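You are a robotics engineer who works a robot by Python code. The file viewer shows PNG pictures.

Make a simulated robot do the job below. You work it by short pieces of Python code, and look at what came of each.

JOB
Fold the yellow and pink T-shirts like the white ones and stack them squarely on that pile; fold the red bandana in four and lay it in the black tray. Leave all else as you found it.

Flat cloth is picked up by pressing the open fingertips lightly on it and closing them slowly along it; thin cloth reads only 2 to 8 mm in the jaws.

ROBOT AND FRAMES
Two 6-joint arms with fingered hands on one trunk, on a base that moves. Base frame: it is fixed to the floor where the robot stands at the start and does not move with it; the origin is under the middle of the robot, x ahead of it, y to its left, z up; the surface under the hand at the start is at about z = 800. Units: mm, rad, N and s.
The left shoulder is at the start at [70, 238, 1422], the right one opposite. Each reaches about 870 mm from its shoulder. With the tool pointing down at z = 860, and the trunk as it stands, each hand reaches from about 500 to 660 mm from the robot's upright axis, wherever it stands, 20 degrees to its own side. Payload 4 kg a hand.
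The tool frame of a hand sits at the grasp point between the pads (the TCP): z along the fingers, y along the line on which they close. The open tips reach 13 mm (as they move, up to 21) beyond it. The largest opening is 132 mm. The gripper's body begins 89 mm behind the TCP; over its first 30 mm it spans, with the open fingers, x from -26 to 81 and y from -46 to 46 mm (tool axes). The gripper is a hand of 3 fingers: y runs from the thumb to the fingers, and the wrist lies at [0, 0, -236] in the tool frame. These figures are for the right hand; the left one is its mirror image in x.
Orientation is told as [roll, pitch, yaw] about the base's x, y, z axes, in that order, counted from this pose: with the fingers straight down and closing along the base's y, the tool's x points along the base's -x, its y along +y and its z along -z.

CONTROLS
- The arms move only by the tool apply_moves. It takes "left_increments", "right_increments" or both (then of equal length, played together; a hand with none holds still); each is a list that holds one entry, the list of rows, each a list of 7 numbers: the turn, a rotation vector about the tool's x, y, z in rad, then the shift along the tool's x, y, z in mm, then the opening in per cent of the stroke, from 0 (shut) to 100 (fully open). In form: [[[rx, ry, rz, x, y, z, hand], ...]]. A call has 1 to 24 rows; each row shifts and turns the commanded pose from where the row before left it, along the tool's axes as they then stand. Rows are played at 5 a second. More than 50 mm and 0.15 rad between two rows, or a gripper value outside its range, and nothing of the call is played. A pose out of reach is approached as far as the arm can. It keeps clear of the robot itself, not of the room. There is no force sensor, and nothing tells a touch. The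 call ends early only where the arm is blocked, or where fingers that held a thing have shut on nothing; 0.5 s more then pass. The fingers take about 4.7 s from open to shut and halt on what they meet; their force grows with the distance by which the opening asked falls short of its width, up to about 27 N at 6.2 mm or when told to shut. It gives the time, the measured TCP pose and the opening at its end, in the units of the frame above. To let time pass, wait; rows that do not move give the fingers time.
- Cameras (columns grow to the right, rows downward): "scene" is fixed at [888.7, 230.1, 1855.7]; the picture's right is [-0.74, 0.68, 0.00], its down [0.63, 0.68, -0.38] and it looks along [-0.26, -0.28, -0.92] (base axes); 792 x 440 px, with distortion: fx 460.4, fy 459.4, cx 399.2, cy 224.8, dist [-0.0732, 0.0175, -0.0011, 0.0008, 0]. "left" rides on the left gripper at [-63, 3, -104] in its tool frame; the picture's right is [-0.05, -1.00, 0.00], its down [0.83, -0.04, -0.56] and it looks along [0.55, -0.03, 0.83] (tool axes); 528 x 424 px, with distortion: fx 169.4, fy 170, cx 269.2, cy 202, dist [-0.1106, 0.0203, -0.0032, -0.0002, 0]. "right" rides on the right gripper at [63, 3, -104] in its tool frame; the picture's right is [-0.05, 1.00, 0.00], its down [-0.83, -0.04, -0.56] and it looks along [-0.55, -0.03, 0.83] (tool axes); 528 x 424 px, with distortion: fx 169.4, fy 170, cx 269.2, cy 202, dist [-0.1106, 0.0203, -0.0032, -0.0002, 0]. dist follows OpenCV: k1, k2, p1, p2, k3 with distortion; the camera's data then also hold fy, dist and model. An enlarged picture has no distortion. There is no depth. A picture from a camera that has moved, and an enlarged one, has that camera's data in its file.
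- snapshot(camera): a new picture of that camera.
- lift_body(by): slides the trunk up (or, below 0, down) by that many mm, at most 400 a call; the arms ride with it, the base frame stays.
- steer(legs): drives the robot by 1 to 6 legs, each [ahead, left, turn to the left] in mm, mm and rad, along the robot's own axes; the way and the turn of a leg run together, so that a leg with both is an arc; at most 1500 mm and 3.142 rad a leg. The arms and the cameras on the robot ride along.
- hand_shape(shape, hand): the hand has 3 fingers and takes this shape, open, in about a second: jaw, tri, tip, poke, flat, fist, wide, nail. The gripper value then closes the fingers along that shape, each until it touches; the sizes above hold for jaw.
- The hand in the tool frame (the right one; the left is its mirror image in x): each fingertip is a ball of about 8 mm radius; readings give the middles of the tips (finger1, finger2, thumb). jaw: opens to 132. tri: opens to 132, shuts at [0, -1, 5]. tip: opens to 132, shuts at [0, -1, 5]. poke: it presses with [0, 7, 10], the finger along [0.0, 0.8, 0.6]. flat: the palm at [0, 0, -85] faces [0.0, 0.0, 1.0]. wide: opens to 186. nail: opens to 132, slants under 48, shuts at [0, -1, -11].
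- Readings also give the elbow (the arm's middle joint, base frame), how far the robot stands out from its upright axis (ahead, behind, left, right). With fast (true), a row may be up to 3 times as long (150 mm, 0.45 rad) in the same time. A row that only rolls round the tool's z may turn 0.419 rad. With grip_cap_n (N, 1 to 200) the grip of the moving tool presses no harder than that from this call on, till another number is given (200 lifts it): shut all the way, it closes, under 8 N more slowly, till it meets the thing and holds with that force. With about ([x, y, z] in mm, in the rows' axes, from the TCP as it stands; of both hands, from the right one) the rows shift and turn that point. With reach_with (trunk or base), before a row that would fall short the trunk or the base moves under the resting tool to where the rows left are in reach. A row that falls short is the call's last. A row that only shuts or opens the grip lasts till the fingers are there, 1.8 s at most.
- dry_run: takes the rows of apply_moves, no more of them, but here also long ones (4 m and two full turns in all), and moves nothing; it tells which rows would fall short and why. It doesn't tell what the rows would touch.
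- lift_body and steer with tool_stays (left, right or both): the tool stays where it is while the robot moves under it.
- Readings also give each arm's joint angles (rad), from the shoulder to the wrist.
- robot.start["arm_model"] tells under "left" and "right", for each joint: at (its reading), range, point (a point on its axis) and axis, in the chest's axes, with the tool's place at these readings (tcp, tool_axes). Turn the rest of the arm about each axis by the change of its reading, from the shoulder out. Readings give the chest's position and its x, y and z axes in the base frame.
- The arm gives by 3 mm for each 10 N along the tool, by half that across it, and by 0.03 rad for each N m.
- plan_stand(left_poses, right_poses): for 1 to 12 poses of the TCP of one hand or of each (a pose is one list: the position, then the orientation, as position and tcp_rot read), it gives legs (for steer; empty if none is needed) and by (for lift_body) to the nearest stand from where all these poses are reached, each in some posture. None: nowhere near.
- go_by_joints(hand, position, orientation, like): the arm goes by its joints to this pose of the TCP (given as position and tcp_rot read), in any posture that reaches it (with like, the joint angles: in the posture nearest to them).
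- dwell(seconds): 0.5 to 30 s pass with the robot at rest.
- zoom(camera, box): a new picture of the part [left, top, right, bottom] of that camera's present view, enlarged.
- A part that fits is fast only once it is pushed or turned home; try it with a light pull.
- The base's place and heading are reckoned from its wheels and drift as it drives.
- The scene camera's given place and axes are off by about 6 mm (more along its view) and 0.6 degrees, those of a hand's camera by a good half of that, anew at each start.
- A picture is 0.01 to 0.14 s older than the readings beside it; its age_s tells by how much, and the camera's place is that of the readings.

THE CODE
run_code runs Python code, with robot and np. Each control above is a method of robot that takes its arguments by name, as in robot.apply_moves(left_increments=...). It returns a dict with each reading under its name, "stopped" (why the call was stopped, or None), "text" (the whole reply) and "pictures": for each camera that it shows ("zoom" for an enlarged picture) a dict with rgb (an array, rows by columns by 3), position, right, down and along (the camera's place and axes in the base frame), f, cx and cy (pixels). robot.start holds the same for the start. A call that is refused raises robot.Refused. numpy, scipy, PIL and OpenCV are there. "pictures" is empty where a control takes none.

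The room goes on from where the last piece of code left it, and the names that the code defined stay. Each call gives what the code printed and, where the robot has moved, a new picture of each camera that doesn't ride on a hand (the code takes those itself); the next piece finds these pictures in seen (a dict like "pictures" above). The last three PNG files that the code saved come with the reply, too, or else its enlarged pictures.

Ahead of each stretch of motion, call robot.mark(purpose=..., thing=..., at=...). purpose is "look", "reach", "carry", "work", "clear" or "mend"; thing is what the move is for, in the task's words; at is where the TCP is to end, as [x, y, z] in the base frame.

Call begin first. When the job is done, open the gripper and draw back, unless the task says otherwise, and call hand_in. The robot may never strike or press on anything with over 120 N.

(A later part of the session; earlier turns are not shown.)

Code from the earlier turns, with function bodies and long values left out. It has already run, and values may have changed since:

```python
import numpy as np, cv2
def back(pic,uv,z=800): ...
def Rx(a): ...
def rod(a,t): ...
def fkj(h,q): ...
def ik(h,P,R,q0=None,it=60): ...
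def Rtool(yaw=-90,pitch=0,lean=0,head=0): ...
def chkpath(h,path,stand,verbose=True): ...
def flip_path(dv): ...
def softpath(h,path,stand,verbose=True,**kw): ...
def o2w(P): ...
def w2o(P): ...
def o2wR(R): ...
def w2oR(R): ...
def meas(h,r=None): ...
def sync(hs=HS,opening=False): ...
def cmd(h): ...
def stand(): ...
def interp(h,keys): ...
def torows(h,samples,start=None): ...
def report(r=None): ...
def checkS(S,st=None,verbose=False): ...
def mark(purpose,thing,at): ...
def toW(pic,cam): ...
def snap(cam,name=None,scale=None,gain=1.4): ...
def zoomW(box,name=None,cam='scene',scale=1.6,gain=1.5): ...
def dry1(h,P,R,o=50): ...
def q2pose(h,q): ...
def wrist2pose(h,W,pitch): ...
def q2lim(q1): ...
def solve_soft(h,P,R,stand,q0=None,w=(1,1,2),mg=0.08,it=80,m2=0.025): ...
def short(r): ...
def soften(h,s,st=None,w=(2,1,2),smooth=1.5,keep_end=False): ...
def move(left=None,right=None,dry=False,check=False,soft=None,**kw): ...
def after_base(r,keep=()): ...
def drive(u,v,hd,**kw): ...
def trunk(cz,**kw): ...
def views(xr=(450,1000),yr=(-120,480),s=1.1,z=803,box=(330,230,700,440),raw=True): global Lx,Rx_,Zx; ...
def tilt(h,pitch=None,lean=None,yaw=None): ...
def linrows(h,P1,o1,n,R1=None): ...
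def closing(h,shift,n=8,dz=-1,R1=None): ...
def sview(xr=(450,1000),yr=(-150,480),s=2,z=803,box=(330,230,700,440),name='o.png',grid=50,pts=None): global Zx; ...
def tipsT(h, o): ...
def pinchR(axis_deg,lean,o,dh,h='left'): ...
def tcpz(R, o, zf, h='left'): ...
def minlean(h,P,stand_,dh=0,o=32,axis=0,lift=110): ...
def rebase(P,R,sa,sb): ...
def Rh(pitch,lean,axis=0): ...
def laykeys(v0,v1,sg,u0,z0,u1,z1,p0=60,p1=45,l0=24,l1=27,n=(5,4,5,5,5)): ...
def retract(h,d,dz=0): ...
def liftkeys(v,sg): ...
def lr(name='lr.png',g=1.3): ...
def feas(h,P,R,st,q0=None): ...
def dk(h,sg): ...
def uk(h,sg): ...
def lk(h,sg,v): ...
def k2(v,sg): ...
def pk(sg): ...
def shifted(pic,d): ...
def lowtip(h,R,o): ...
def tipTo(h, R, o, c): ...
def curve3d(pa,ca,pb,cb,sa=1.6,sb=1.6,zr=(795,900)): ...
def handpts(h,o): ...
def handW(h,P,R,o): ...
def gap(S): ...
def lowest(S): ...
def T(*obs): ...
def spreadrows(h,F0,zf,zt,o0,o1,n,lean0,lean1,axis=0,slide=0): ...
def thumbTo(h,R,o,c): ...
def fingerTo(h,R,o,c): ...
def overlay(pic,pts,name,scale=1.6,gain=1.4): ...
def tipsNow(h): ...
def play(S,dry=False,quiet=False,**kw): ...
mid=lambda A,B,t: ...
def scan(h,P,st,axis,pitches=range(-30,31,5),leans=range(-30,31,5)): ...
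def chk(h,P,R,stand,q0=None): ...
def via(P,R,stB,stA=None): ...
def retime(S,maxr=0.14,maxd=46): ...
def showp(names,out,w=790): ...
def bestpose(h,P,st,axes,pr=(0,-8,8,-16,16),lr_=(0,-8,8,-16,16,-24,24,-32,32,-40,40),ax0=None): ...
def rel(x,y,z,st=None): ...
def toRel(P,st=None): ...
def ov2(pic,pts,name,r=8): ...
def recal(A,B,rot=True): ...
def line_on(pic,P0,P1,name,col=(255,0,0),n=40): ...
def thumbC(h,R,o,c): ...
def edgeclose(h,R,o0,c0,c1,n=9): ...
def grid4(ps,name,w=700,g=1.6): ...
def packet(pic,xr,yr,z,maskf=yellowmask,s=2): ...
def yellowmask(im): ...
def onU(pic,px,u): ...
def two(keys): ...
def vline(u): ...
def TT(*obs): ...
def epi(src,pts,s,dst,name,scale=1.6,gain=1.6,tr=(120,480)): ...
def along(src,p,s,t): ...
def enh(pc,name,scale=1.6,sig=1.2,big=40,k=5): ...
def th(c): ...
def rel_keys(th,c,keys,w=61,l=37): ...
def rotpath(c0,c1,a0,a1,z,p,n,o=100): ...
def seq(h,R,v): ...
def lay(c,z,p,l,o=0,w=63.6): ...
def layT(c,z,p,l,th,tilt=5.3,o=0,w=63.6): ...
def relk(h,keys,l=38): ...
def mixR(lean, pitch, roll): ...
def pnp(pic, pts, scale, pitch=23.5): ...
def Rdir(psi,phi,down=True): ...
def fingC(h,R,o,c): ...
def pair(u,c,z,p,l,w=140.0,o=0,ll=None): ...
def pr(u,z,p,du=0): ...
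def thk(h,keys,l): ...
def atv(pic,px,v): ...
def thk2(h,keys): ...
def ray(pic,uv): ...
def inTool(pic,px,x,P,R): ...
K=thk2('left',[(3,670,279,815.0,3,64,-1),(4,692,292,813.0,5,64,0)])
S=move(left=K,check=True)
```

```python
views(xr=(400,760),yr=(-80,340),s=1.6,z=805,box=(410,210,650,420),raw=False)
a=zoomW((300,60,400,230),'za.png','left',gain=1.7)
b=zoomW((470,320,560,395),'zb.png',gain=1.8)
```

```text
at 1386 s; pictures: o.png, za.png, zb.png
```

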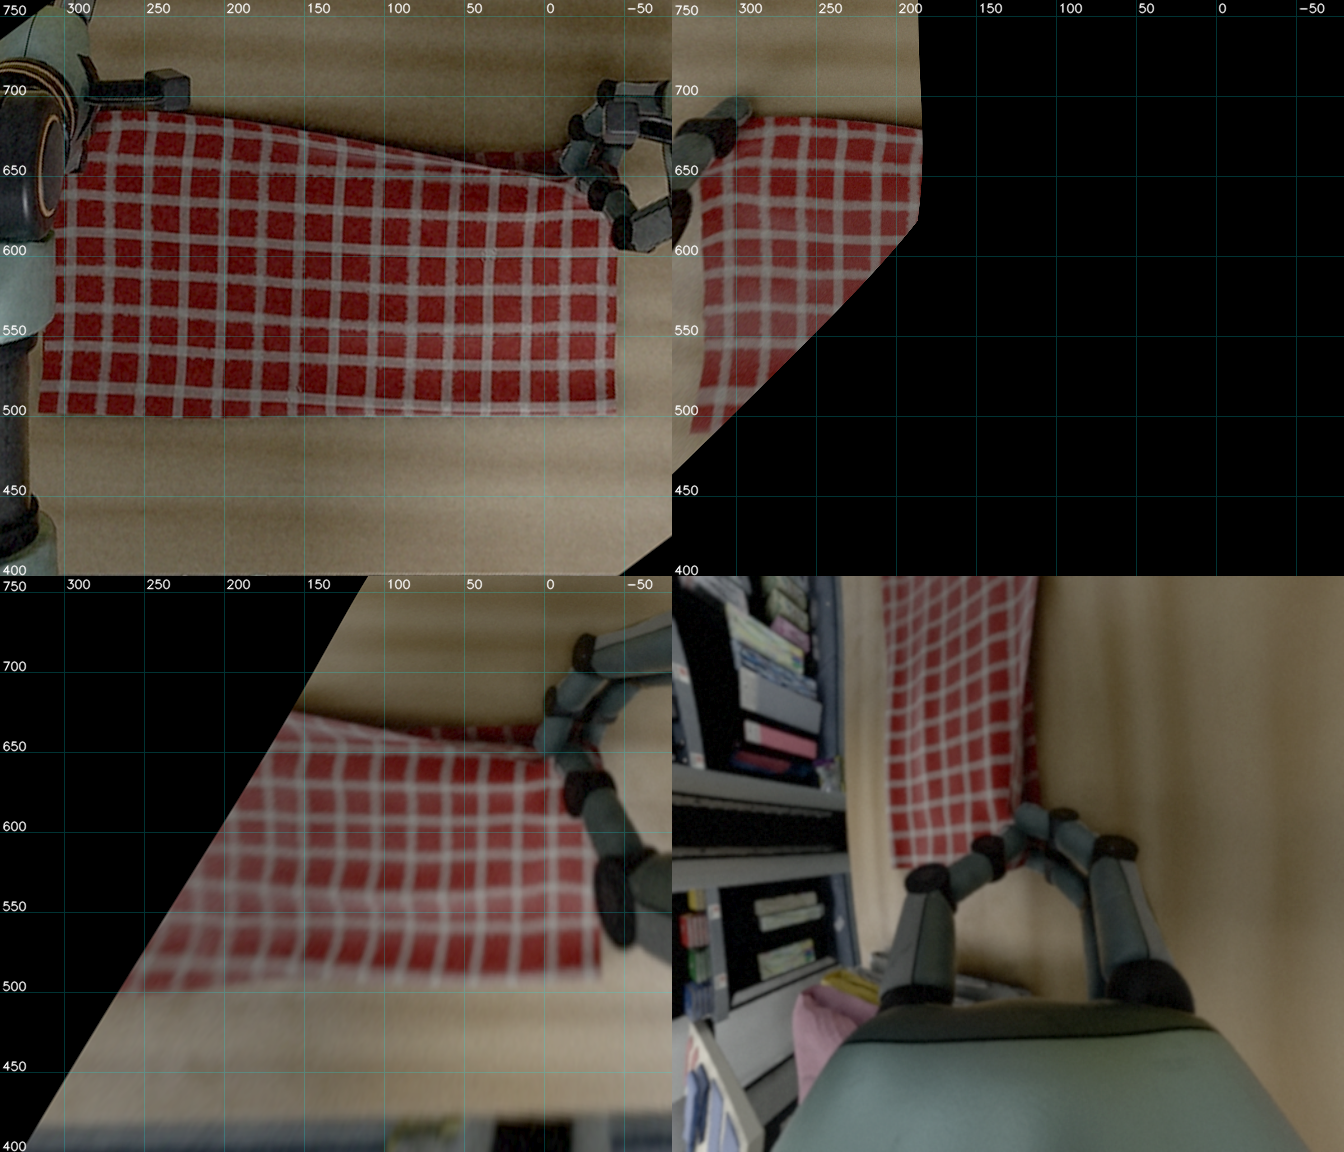

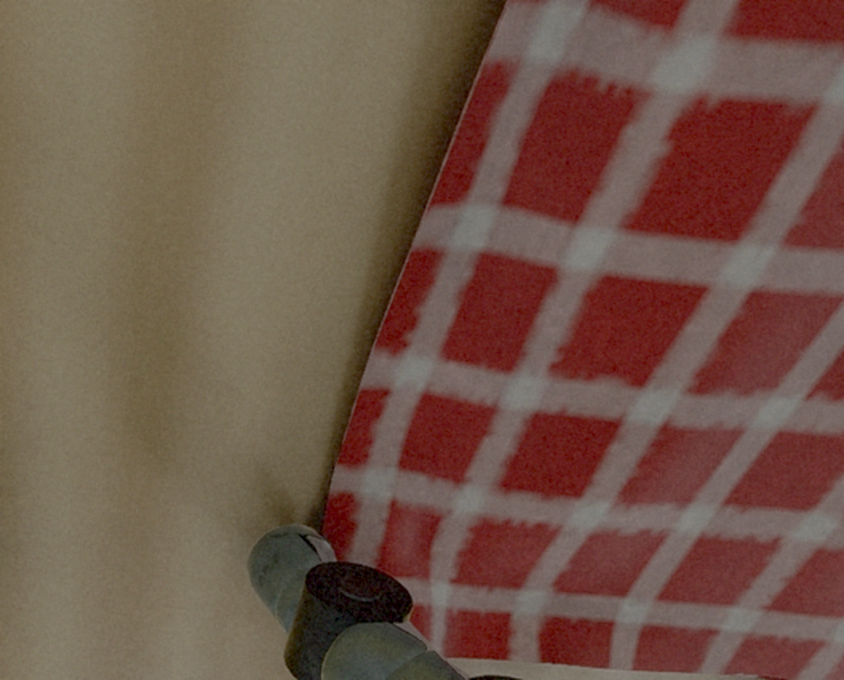

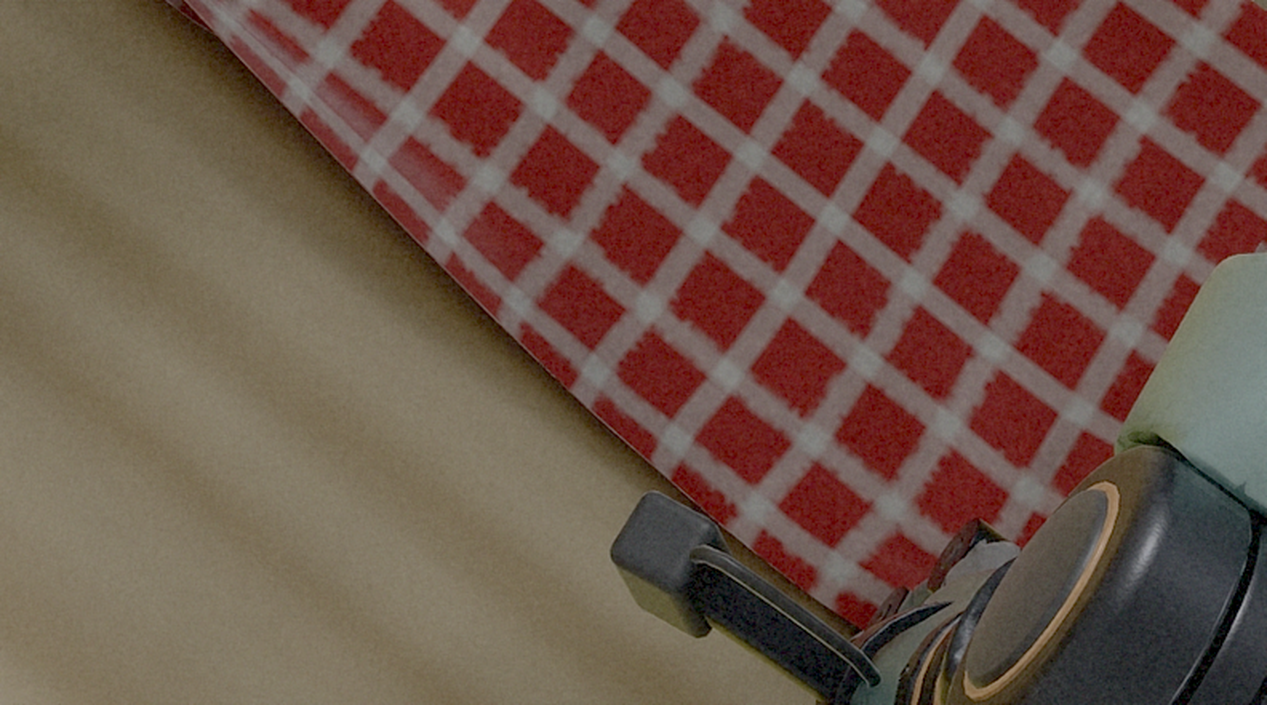

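```python
Ap=[(548,40),(475,225),(412,372),(380,485)]
Bp=[(445,237),(517,305),(595,378),(675,440),(752,505),(835,578)]
print([np.round(back(a,np.array(p)/1.6,808)[0][:2]).tolist() for p in Ap]); print([np.round(back(b,np.array(p)/1.6,808)[0][:2]).tolist() for p in Bp])
for pa,pb in zip(Ap,Bp[2:]): TT((a,pa,1.6),(b,pb,1.6))
print('2nd stripe')
for pa,pb in zip([(685,65),(592,245),(520,392),(472,498)],[(650,305),(725,375),(810,440),(890,505)]): TT((a,pa,1.6),(b,pb,1.6))
print('3rd stripe')
for pa,pb in zip([(750,265),(650,405),(585,513)],[(785,295),(865,360),(945,420)]): TT((a,pa,1.6),(b,pb,1.6))
print(a['position'])
```

```text
[[676.0, 211.0], [677.0, 233.0], [679.0, 256.0], [678.0, 279.0]]
[[673.0, 150.0], [676.0, 173.0], [679.0, 197.0], [680.0, 220.0], [682.0, 243.0], [684.0, 267.0]]
[669. 204. 783.] [[-12.6, -15.5], [12.9, -3.8]]
[673. 228. 792.] [[-4.5, -22.5], [16.3, 2.3]]
[691. 243. 841.] [[18.7, -27.4], [10.3, 13.6]]
[694. 260. 848.] [[6.1, -3.1], [0.8, 3.7]]
2nd stripe
[648. 206. 788.] [[-6.2, -20.9], [13.7, -0.2]]
[656. 229. 801.] [[2.2, -25.5], [15.7, 5.5]]
[664. 250. 818.] [[13.4, -21.1], [11.0, 11.6]]
[668. 269. 827.] [[11.9, -8.9], [4.0, 9.2]]
3rd stripe
[633. 230. 805.] [[7.3, -25.5], [14.5, 6.6]]
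[638. 253. 810.] [[12.6, -19.6], [11.5, 10.3]]
[641. 273. 816.] [[14.2, -12.6], [7.4, 11.5]]
[727.1  228.32 923.  ]
at 1386 s; pictures: none, as the robot has not moved
```

```python
st=stand()
for du in (0,20,40):
  s2=[st[0]+du,st[1],st[2],st[3]]
  print(du,[(p,int(feas('left',fingC('left',Rh(p,-3,0),34,(712,268,810)),Rh(p,-3,0),s2))) for p in (-8,-14,-20,-26,-32)])
  for (u,z) in ((560,945),(500,965),(475,950)):
    print('   ',u,z,'L',[(p,l) for p in (0,20,35) for l in (0,15,30,45) if feas('left',(u,275,z),Rh(p,-l,0),s2)])
    print('   ',u,z,'R',[(p,l) for p in (0,20,35) for l in (35,45,55,62) if feas('right',(u,-18,z),Rh(p,l,0),s2)])
```

```text
0 [(-8, 1), (-14, 1), (-20, 0), (-26, 0), (-32, 0)]
    560 945 L [(0, 30), (0, 45), (20, 0), (20, 15), (20, 30), (20, 45), (35, 0), (35, 15), (35, 30), (35, 45)]
    560 945 R [(0, 45), (0, 55), (0, 62), (20, 45), (20, 55), (20, 62), (35, 45), (35, 55), (35, 62)]
    500 965 L [(0, 30), (0, 45), (20, 0), (20, 15), (20, 30), (20, 45), (35, 0), (35, 15), (35, 30), (35, 45)]
    500 965 R [(0, 55), (0, 62), (20, 45), (20, 55), (20, 62), (35, 45), (35, 55), (35, 62)]
    475 950 L [(0, 30), (0, 45), (20, 0), (20, 15), (20, 30), (20, 45), (35, 0), (35, 15), (35, 45)]
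    475 950 R [(0, 45), (0, 55), (0, 62), (20, 45), (20, 55), (20, 62), (35, 45), (35, 55), (35, 62)]
20 [(-8, 1), (-14, 1), (-20, 1), (-26, 0), (-32, 0)]
    560 945 L [(0, 30), (0, 45), (20, 0), (20, 15), (20, 30), (20, 45), (35, 0), (35, 15), (35, 30), (35, 45)]
    560 945 R [(0, 45), (0, 55), (0, 62), (20, 45), (20, 55), (20, 62), (35, 45), (35, 55), (35, 62)]
    500 965 L [(0, 30), (0, 45), (20, 0), (20, 15), (20, 30), (20, 45), (35, 0), (35, 15)]
    500 965 R [(0, 55), (0, 62), (20, 45), (20, 55), (20, 62), (35, 45), (35, 55), (35, 62)]
    475 950 L [(0, 30), (0, 45), (20, 0), (20, 15), (35, 0), (35, 15)]
    475 950 R [(0, 45), (0, 55), (0, 62), (20, 45), (20, 55), (20, 62), (35, 45), (35, 55), (35, 62)]
40 [(-8, 1), (-14, 1), (-20, 1), (-26, 0), (-32, 0)]
    560 945 L [(0, 30), (0, 45), (20, 0), (20, 15), (20, 30), (20, 45), (35, 0), (35, 15), (35, 30), (35, 45)]
    560 945 R [(0, 45), (0, 55), (0, 62), (20, 45), (20, 55), (20, 62), (35, 45), (35, 55), (35, 62)]
    500 965 L [(0, 30), (0, 45), (20, 0), (20, 15), (35, 0), (35, 15)]
    500 965 R [(0, 55), (0, 62), (20, 45), (20, 55), (20, 62), (35, 45), (35, 55), (35, 62)]
    475 950 L [(0, 15), (0, 30), (0, 45), (20, 0), (20, 15), (35, 0), (35, 15)]
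    475 950 R [(0, 45), (0, 55), (0, 62), (20, 45), (20, 55), (20, 62), (35, 45), (35, 55), (35, 62)]
at 1386 s; pictures: none, as the robot has not moved
```

```python
R1=Rh(-14,-2,0)
K=[(2,cmd('left')[0]+np.array([-4,-3,12.]),Rh(3,0,0),60/1.32),(6,fingC('left',R1,36,(710,262,811)),R1,36/1.32)]
S=move(left=K,soft=True,check=True); print(lowest(S))
mark('mend','red bandana: take corner A to even the half fold',K[-1][1])
play(S); print(tipsNow('left'))
Lx=snap('left','l.png')
a=zoomW((225,110,345,260),'za.png','left',gain=1.7)
Zx=zoomW((410,210,650,420),'z1.png')
```

```text
left rows 8 max step 11.1 0.064 max dq 0.07 margin (np.float64(0.25), 4, [0.7, 0.0, 0.0, 0.84, 0.02, -1.65, -0.0])
{'left': [811, 817, 818, 815, 811, 807, 804, 803]}
l [685.9 262.  822.7] err [ 0.1 -0.2  0.4] rot [ 0. -0. -0.] open 32.9 tips [[-11.9, 24.4, 4.7], [11.8, 25.6, 4.7], [0.5, -24.2, 4.4]]
r [659.7 -18.6 830.9] err [-0.3 -0.6 -0.1] rot [ 0.  0. -0.] open 2.2 tips [[12.7, 5.4, 4.0], [-12.1, 4.4, 3.1], [0.0, -4.3, 1.1]]
stand [ 117.3   37.9    0.1 1324.5] t 1387.7 stopped None
[[708.55 249.89 812.62]
 [709.56 273.58 811.59]
 [661.38 262.36 824.26]]
at 1389 s; pictures: scene, l.png, za.png, z1.png
```

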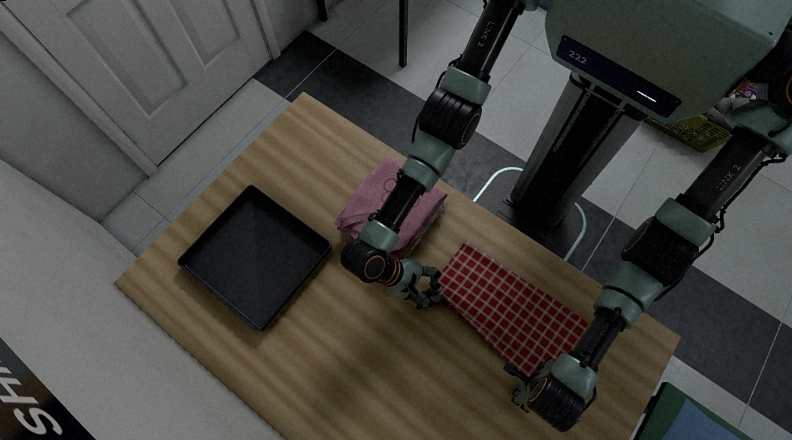

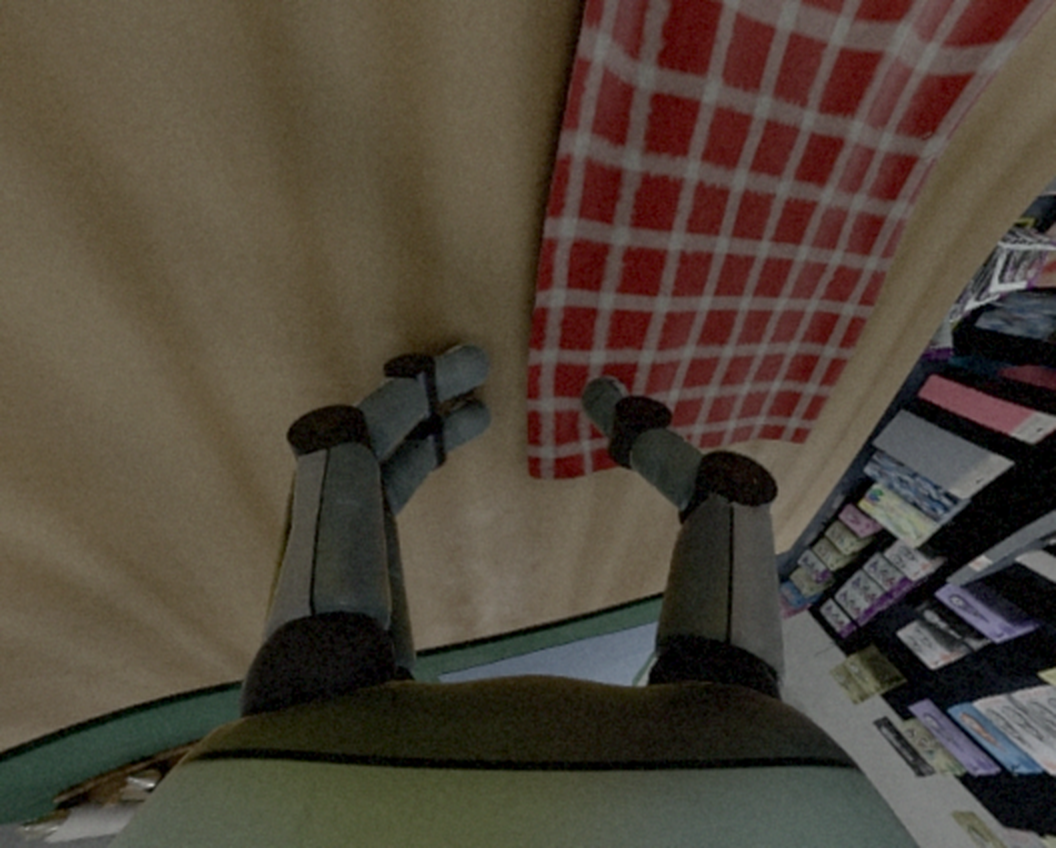

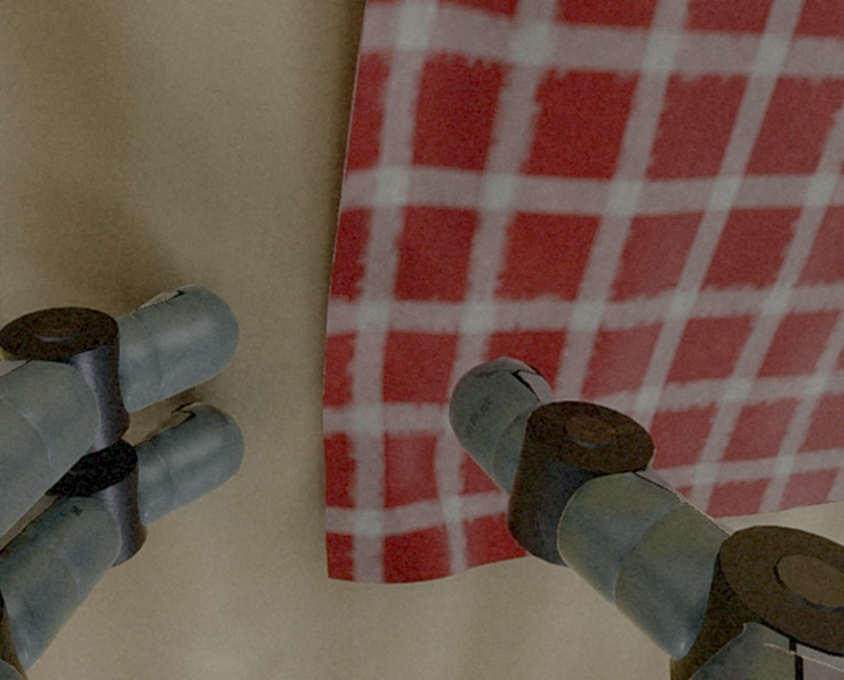

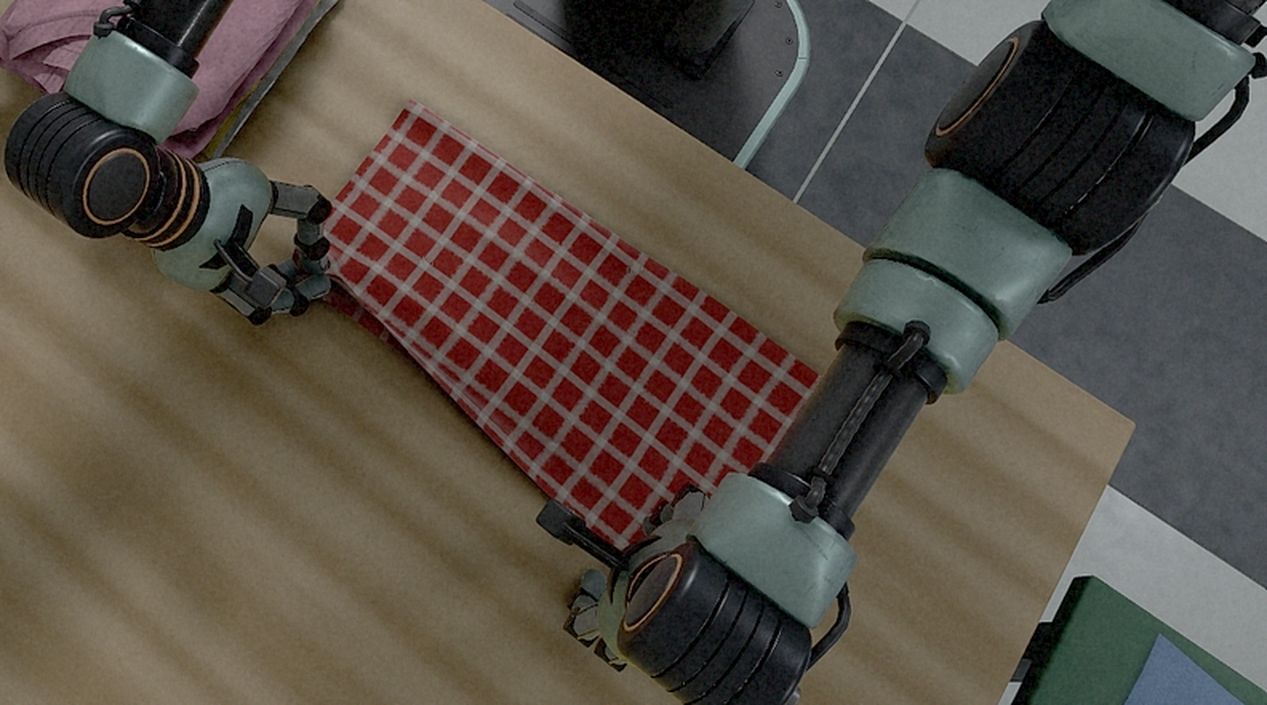

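```python
R1=Rh(-2.6,0,0)
def fk(n,u,v,z,R,o): return (n,fingC('left',R,o,(u,v,z)),R,o/1.32)
K=[fk(3,704,265,826,Rh(-8,-1,0),55),fk(9,686,270,824,R1,132),fk(3,684,270,810.0,R1,132)]
S=move(left=K,soft=True,check=True); print(lowest(S))
P,R,o=S['left'][-1]; print(np.round(P+tipsT('left',132)@R.T,1))
mark('mend','red bandana: slide upper layer back edge on edge',K[-1][1])
play(S); print(tipsNow('left'))
Lx=snap('left','l.png')
Zx=zoomW((410,210,650,420),'z1.png')
```

```text
left rows 15 max step 8.8 0.044 max dq 0.17 margin (np.float64(0.14), 8, [0.35, -0.02, 0.0, 1.43, -0.01, -1.84, 0.0])
{'left': [807, 814, 818, 818, 818, 818, 818, 818, 818, 818, 817, 816, 812, 806, 802]}
[[684.  282.  810. ]
 [684.  258.  810. ]
 [535.3 270.  818.3]]
l [610.5 269.2 819.8] err [ 0.4 -0.8  1.3] rot [-0.    0.01  0.  ] open 131.5 tips [[-11.9, 73.4, 4.9], [12.1, 74.0, 4.6], [-0.1, -75.5, 4.2]]
r [659.4 -18.6 831.1] err [-0.6 -0.6  0.1] rot [ 0.  0. -0.] open 2.2 tips [[12.7, 5.4, 4.0], [-12.1, 4.4, 3.1], [0.0, -4.3, 1.1]]
stand [ 117.3   37.9    0.1 1324.6] t 1393.2 stopped None
[[683.55 257.44 811.16]
 [684.11 281.44 811.43]
 [534.85 268.91 819.45]]
at 1394 s; pictures: scene, l.png, z1.png
```

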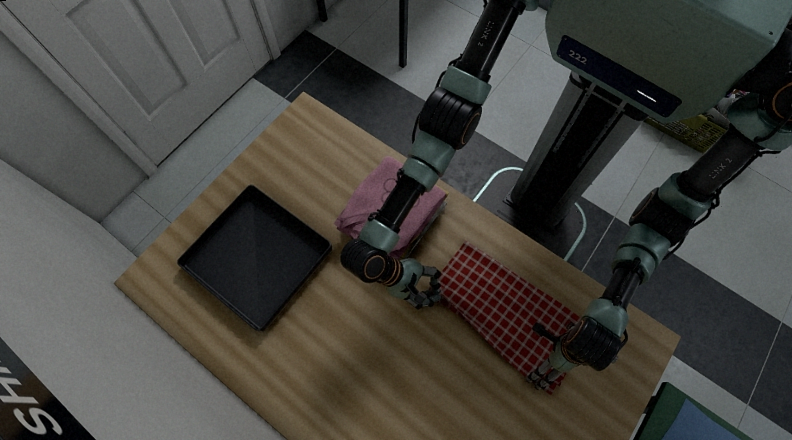

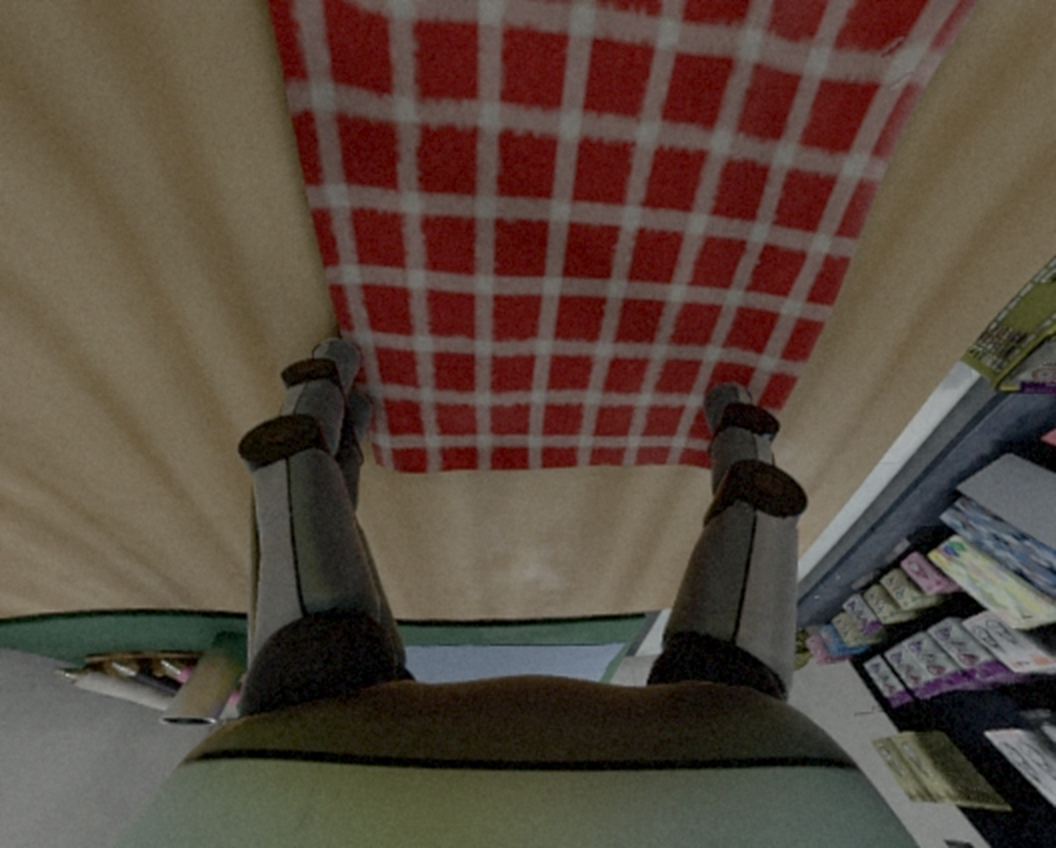

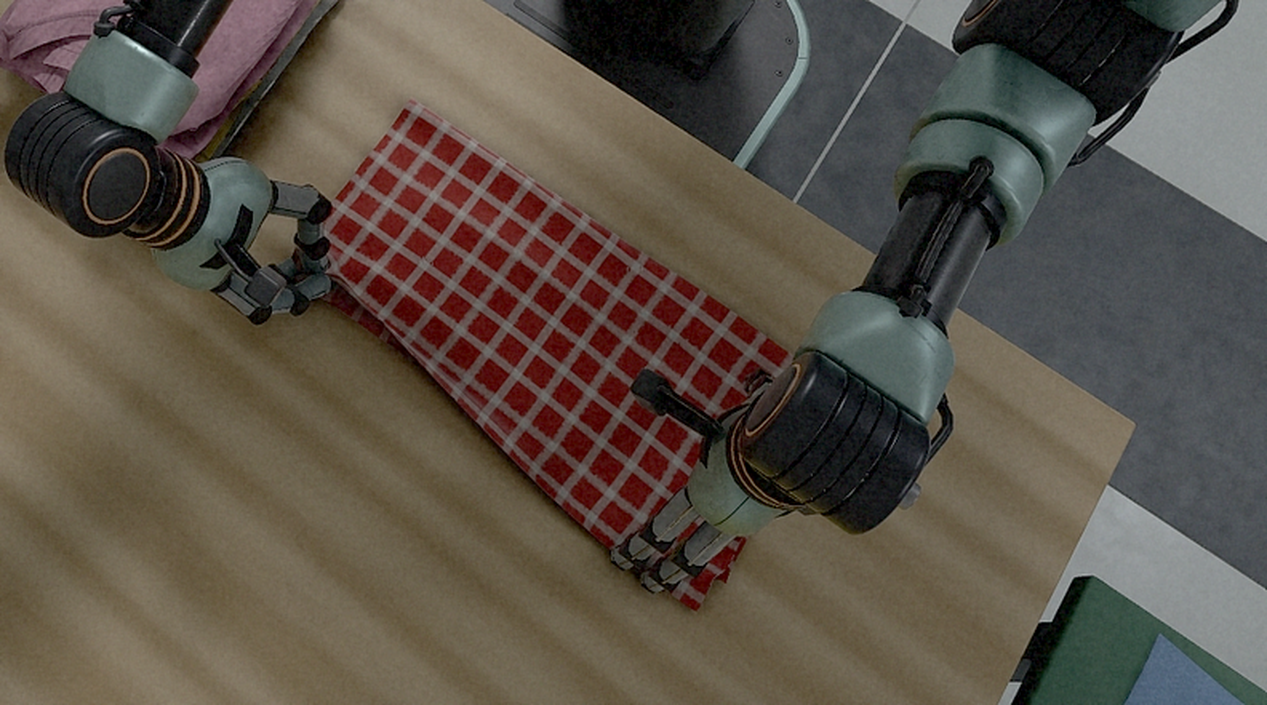

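```python
R1=Rh(-1.3,0,0)
K=[fk(1,684,270,810.0,R1,132),fk(7,662,271,810.0,R1,132)]
S=move(left=K,check=True)
mark('mend','red bandana: slide upper layer back edge on edge',K[-1][1])
play(S); print(tipsNow('left'))
views(xr=(400,760),yr=(-80,340),s=1.6,z=805,box=(410,210,650,420),raw=True)
```

```text
left rows 8 max step 4.4 0.023 max dq 0.02 margin (np.float64(0.14), 0, [0.27, -0.02, 0.0, 1.49, -0.02, -1.78, -0.0])
l [588.2 270.5 818. ] err [ 0.2 -0.5  1.2] rot [ 0. -0.  0.] open 131.5 tips [[-11.9, 73.4, 4.9], [12.1, 74.0, 4.6], [-0.1, -75.5, 4.2]]
r [659.4 -18.6 831.2] err [-0.6 -0.6  0.2] rot [ 0.  0. -0.] open 2.2 tips [[12.7, 5.4, 4.0], [-12.1, 4.4, 3.1], [0.0, -4.3, 1.1]]
stand [ 117.3   37.9    0.1 1324.6] t 1395.6 stopped None
[[661.49 258.81 811.54]
 [662.04 282.81 811.87]
 [512.61 270.27 815.39]]
at 1396 s; pictures: scene, l.png, z1.png, o.png
```

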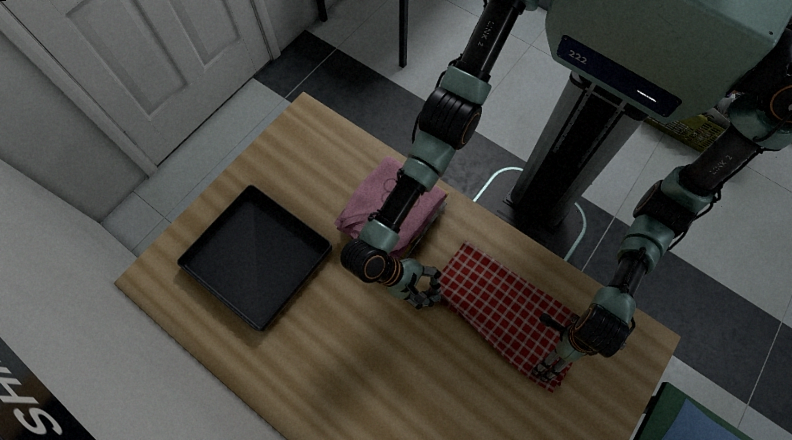

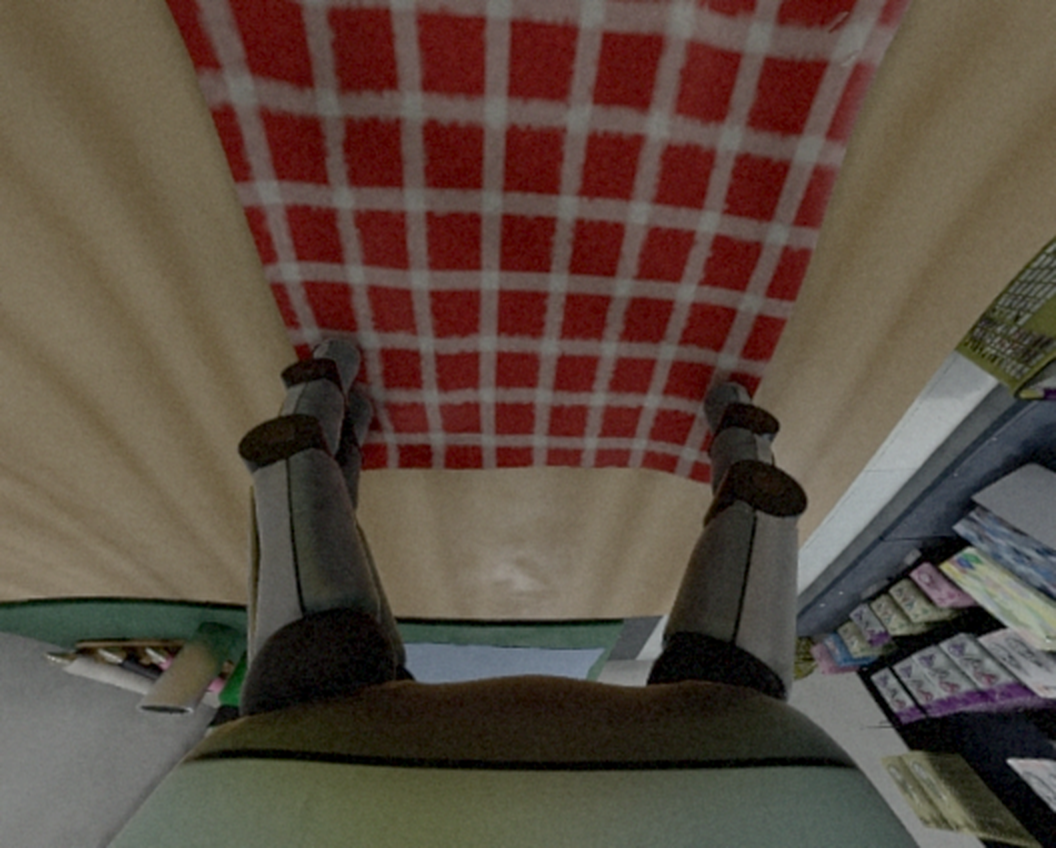

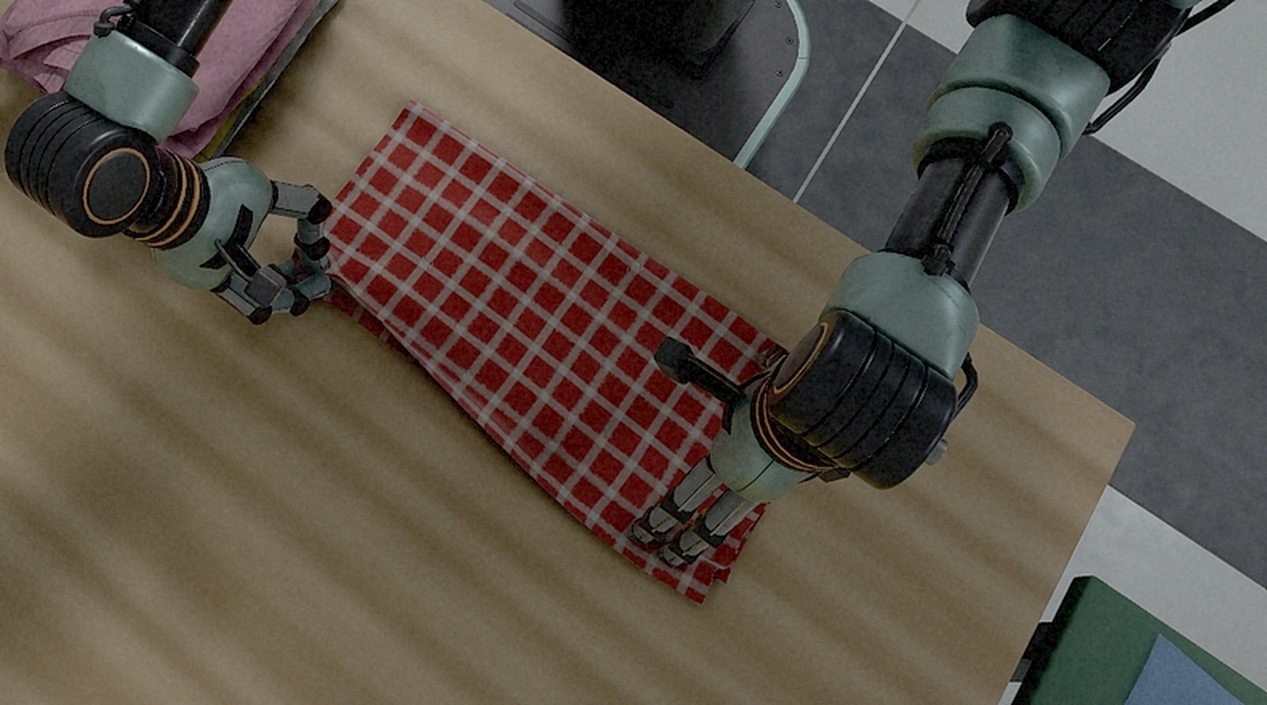

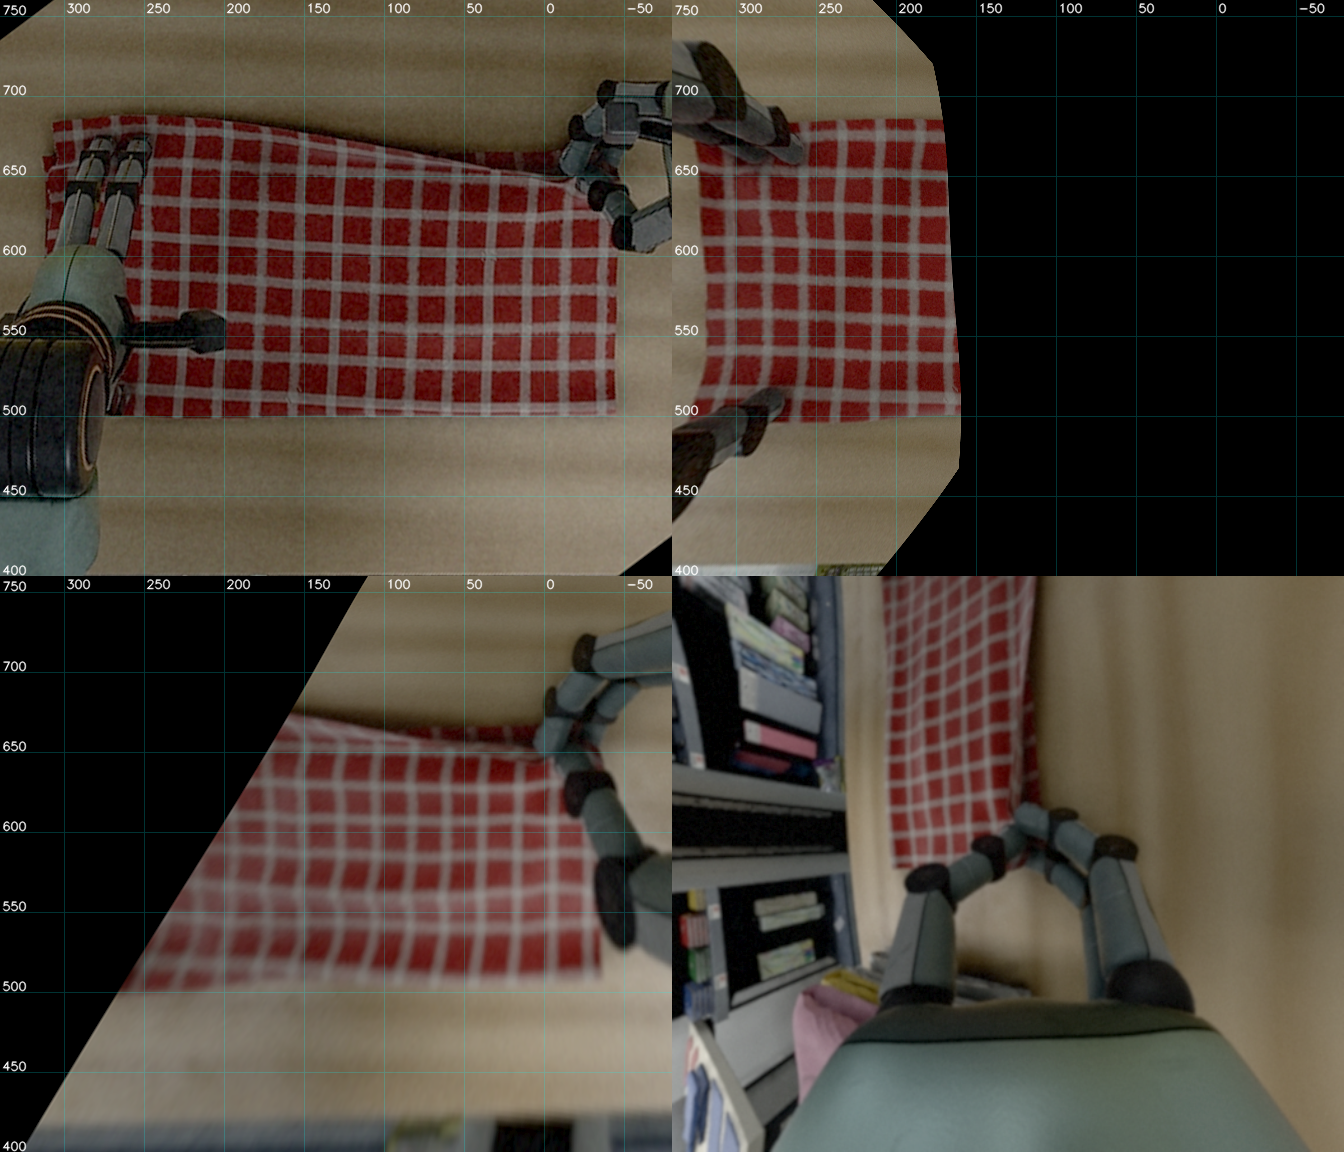

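```python
R1=Rh(-2.2,0,0)
K=[fk(1,663,271,818,R1,132),fk(3,680,270,818,R1,132),fk(2,680,270,808.2,R1,132),fk(1,680,270,808.2,R1,132),fk(7,661,271,808.2,R1,132)]
S=move(left=K,check=True)
P,R,o=S['left'][-1]; print(np.round(P+tipsT('left',132)@R.T,1))
mark('mend','red bandana: slide upper layer back edge on edge',K[-1][1])
play(S); print(tipsNow('left'))
views(xr=(400,760),yr=(-80,340),s=1.6,z=805,box=(410,210,650,420),raw=True)
```

```text
left rows 14 max step 9.2 0.016 max dq 0.03 margin (np.float64(0.14), 0, [0.22, -0.02, 0.0, 1.58, -0.02, -1.84, -0.0])
[[661.  283.  808.2]
 [661.  259.  808.2]
 [512.3 271.  815.4]]
l [587.9 271.  818.2] err [0.8 0.  2.1] rot [ 0.   -0.01  0.  ] open 131.5 tips [[-11.9, 73.4, 4.9], [12.1, 74.0, 4.6], [-0.1, -75.5, 4.2]]
r [659.4 -18.6 831.2] err [-0.6 -0.6  0.2] rot [ 0.  0. -0.] open 2.2 tips [[12.7, 5.4, 4.0], [-12.1, 4.4, 3.1], [0.0, -4.3, 1.1]]
stand [ 117.3   37.9    0.1 1324.6] t 1399.2 stopped None
[[661.11 259.3  810.85]
 [661.67 283.3  811.2 ]
 [512.29 270.75 816.49]]
at 1399 s; pictures: scene, l.png, z1.png, o.png
```

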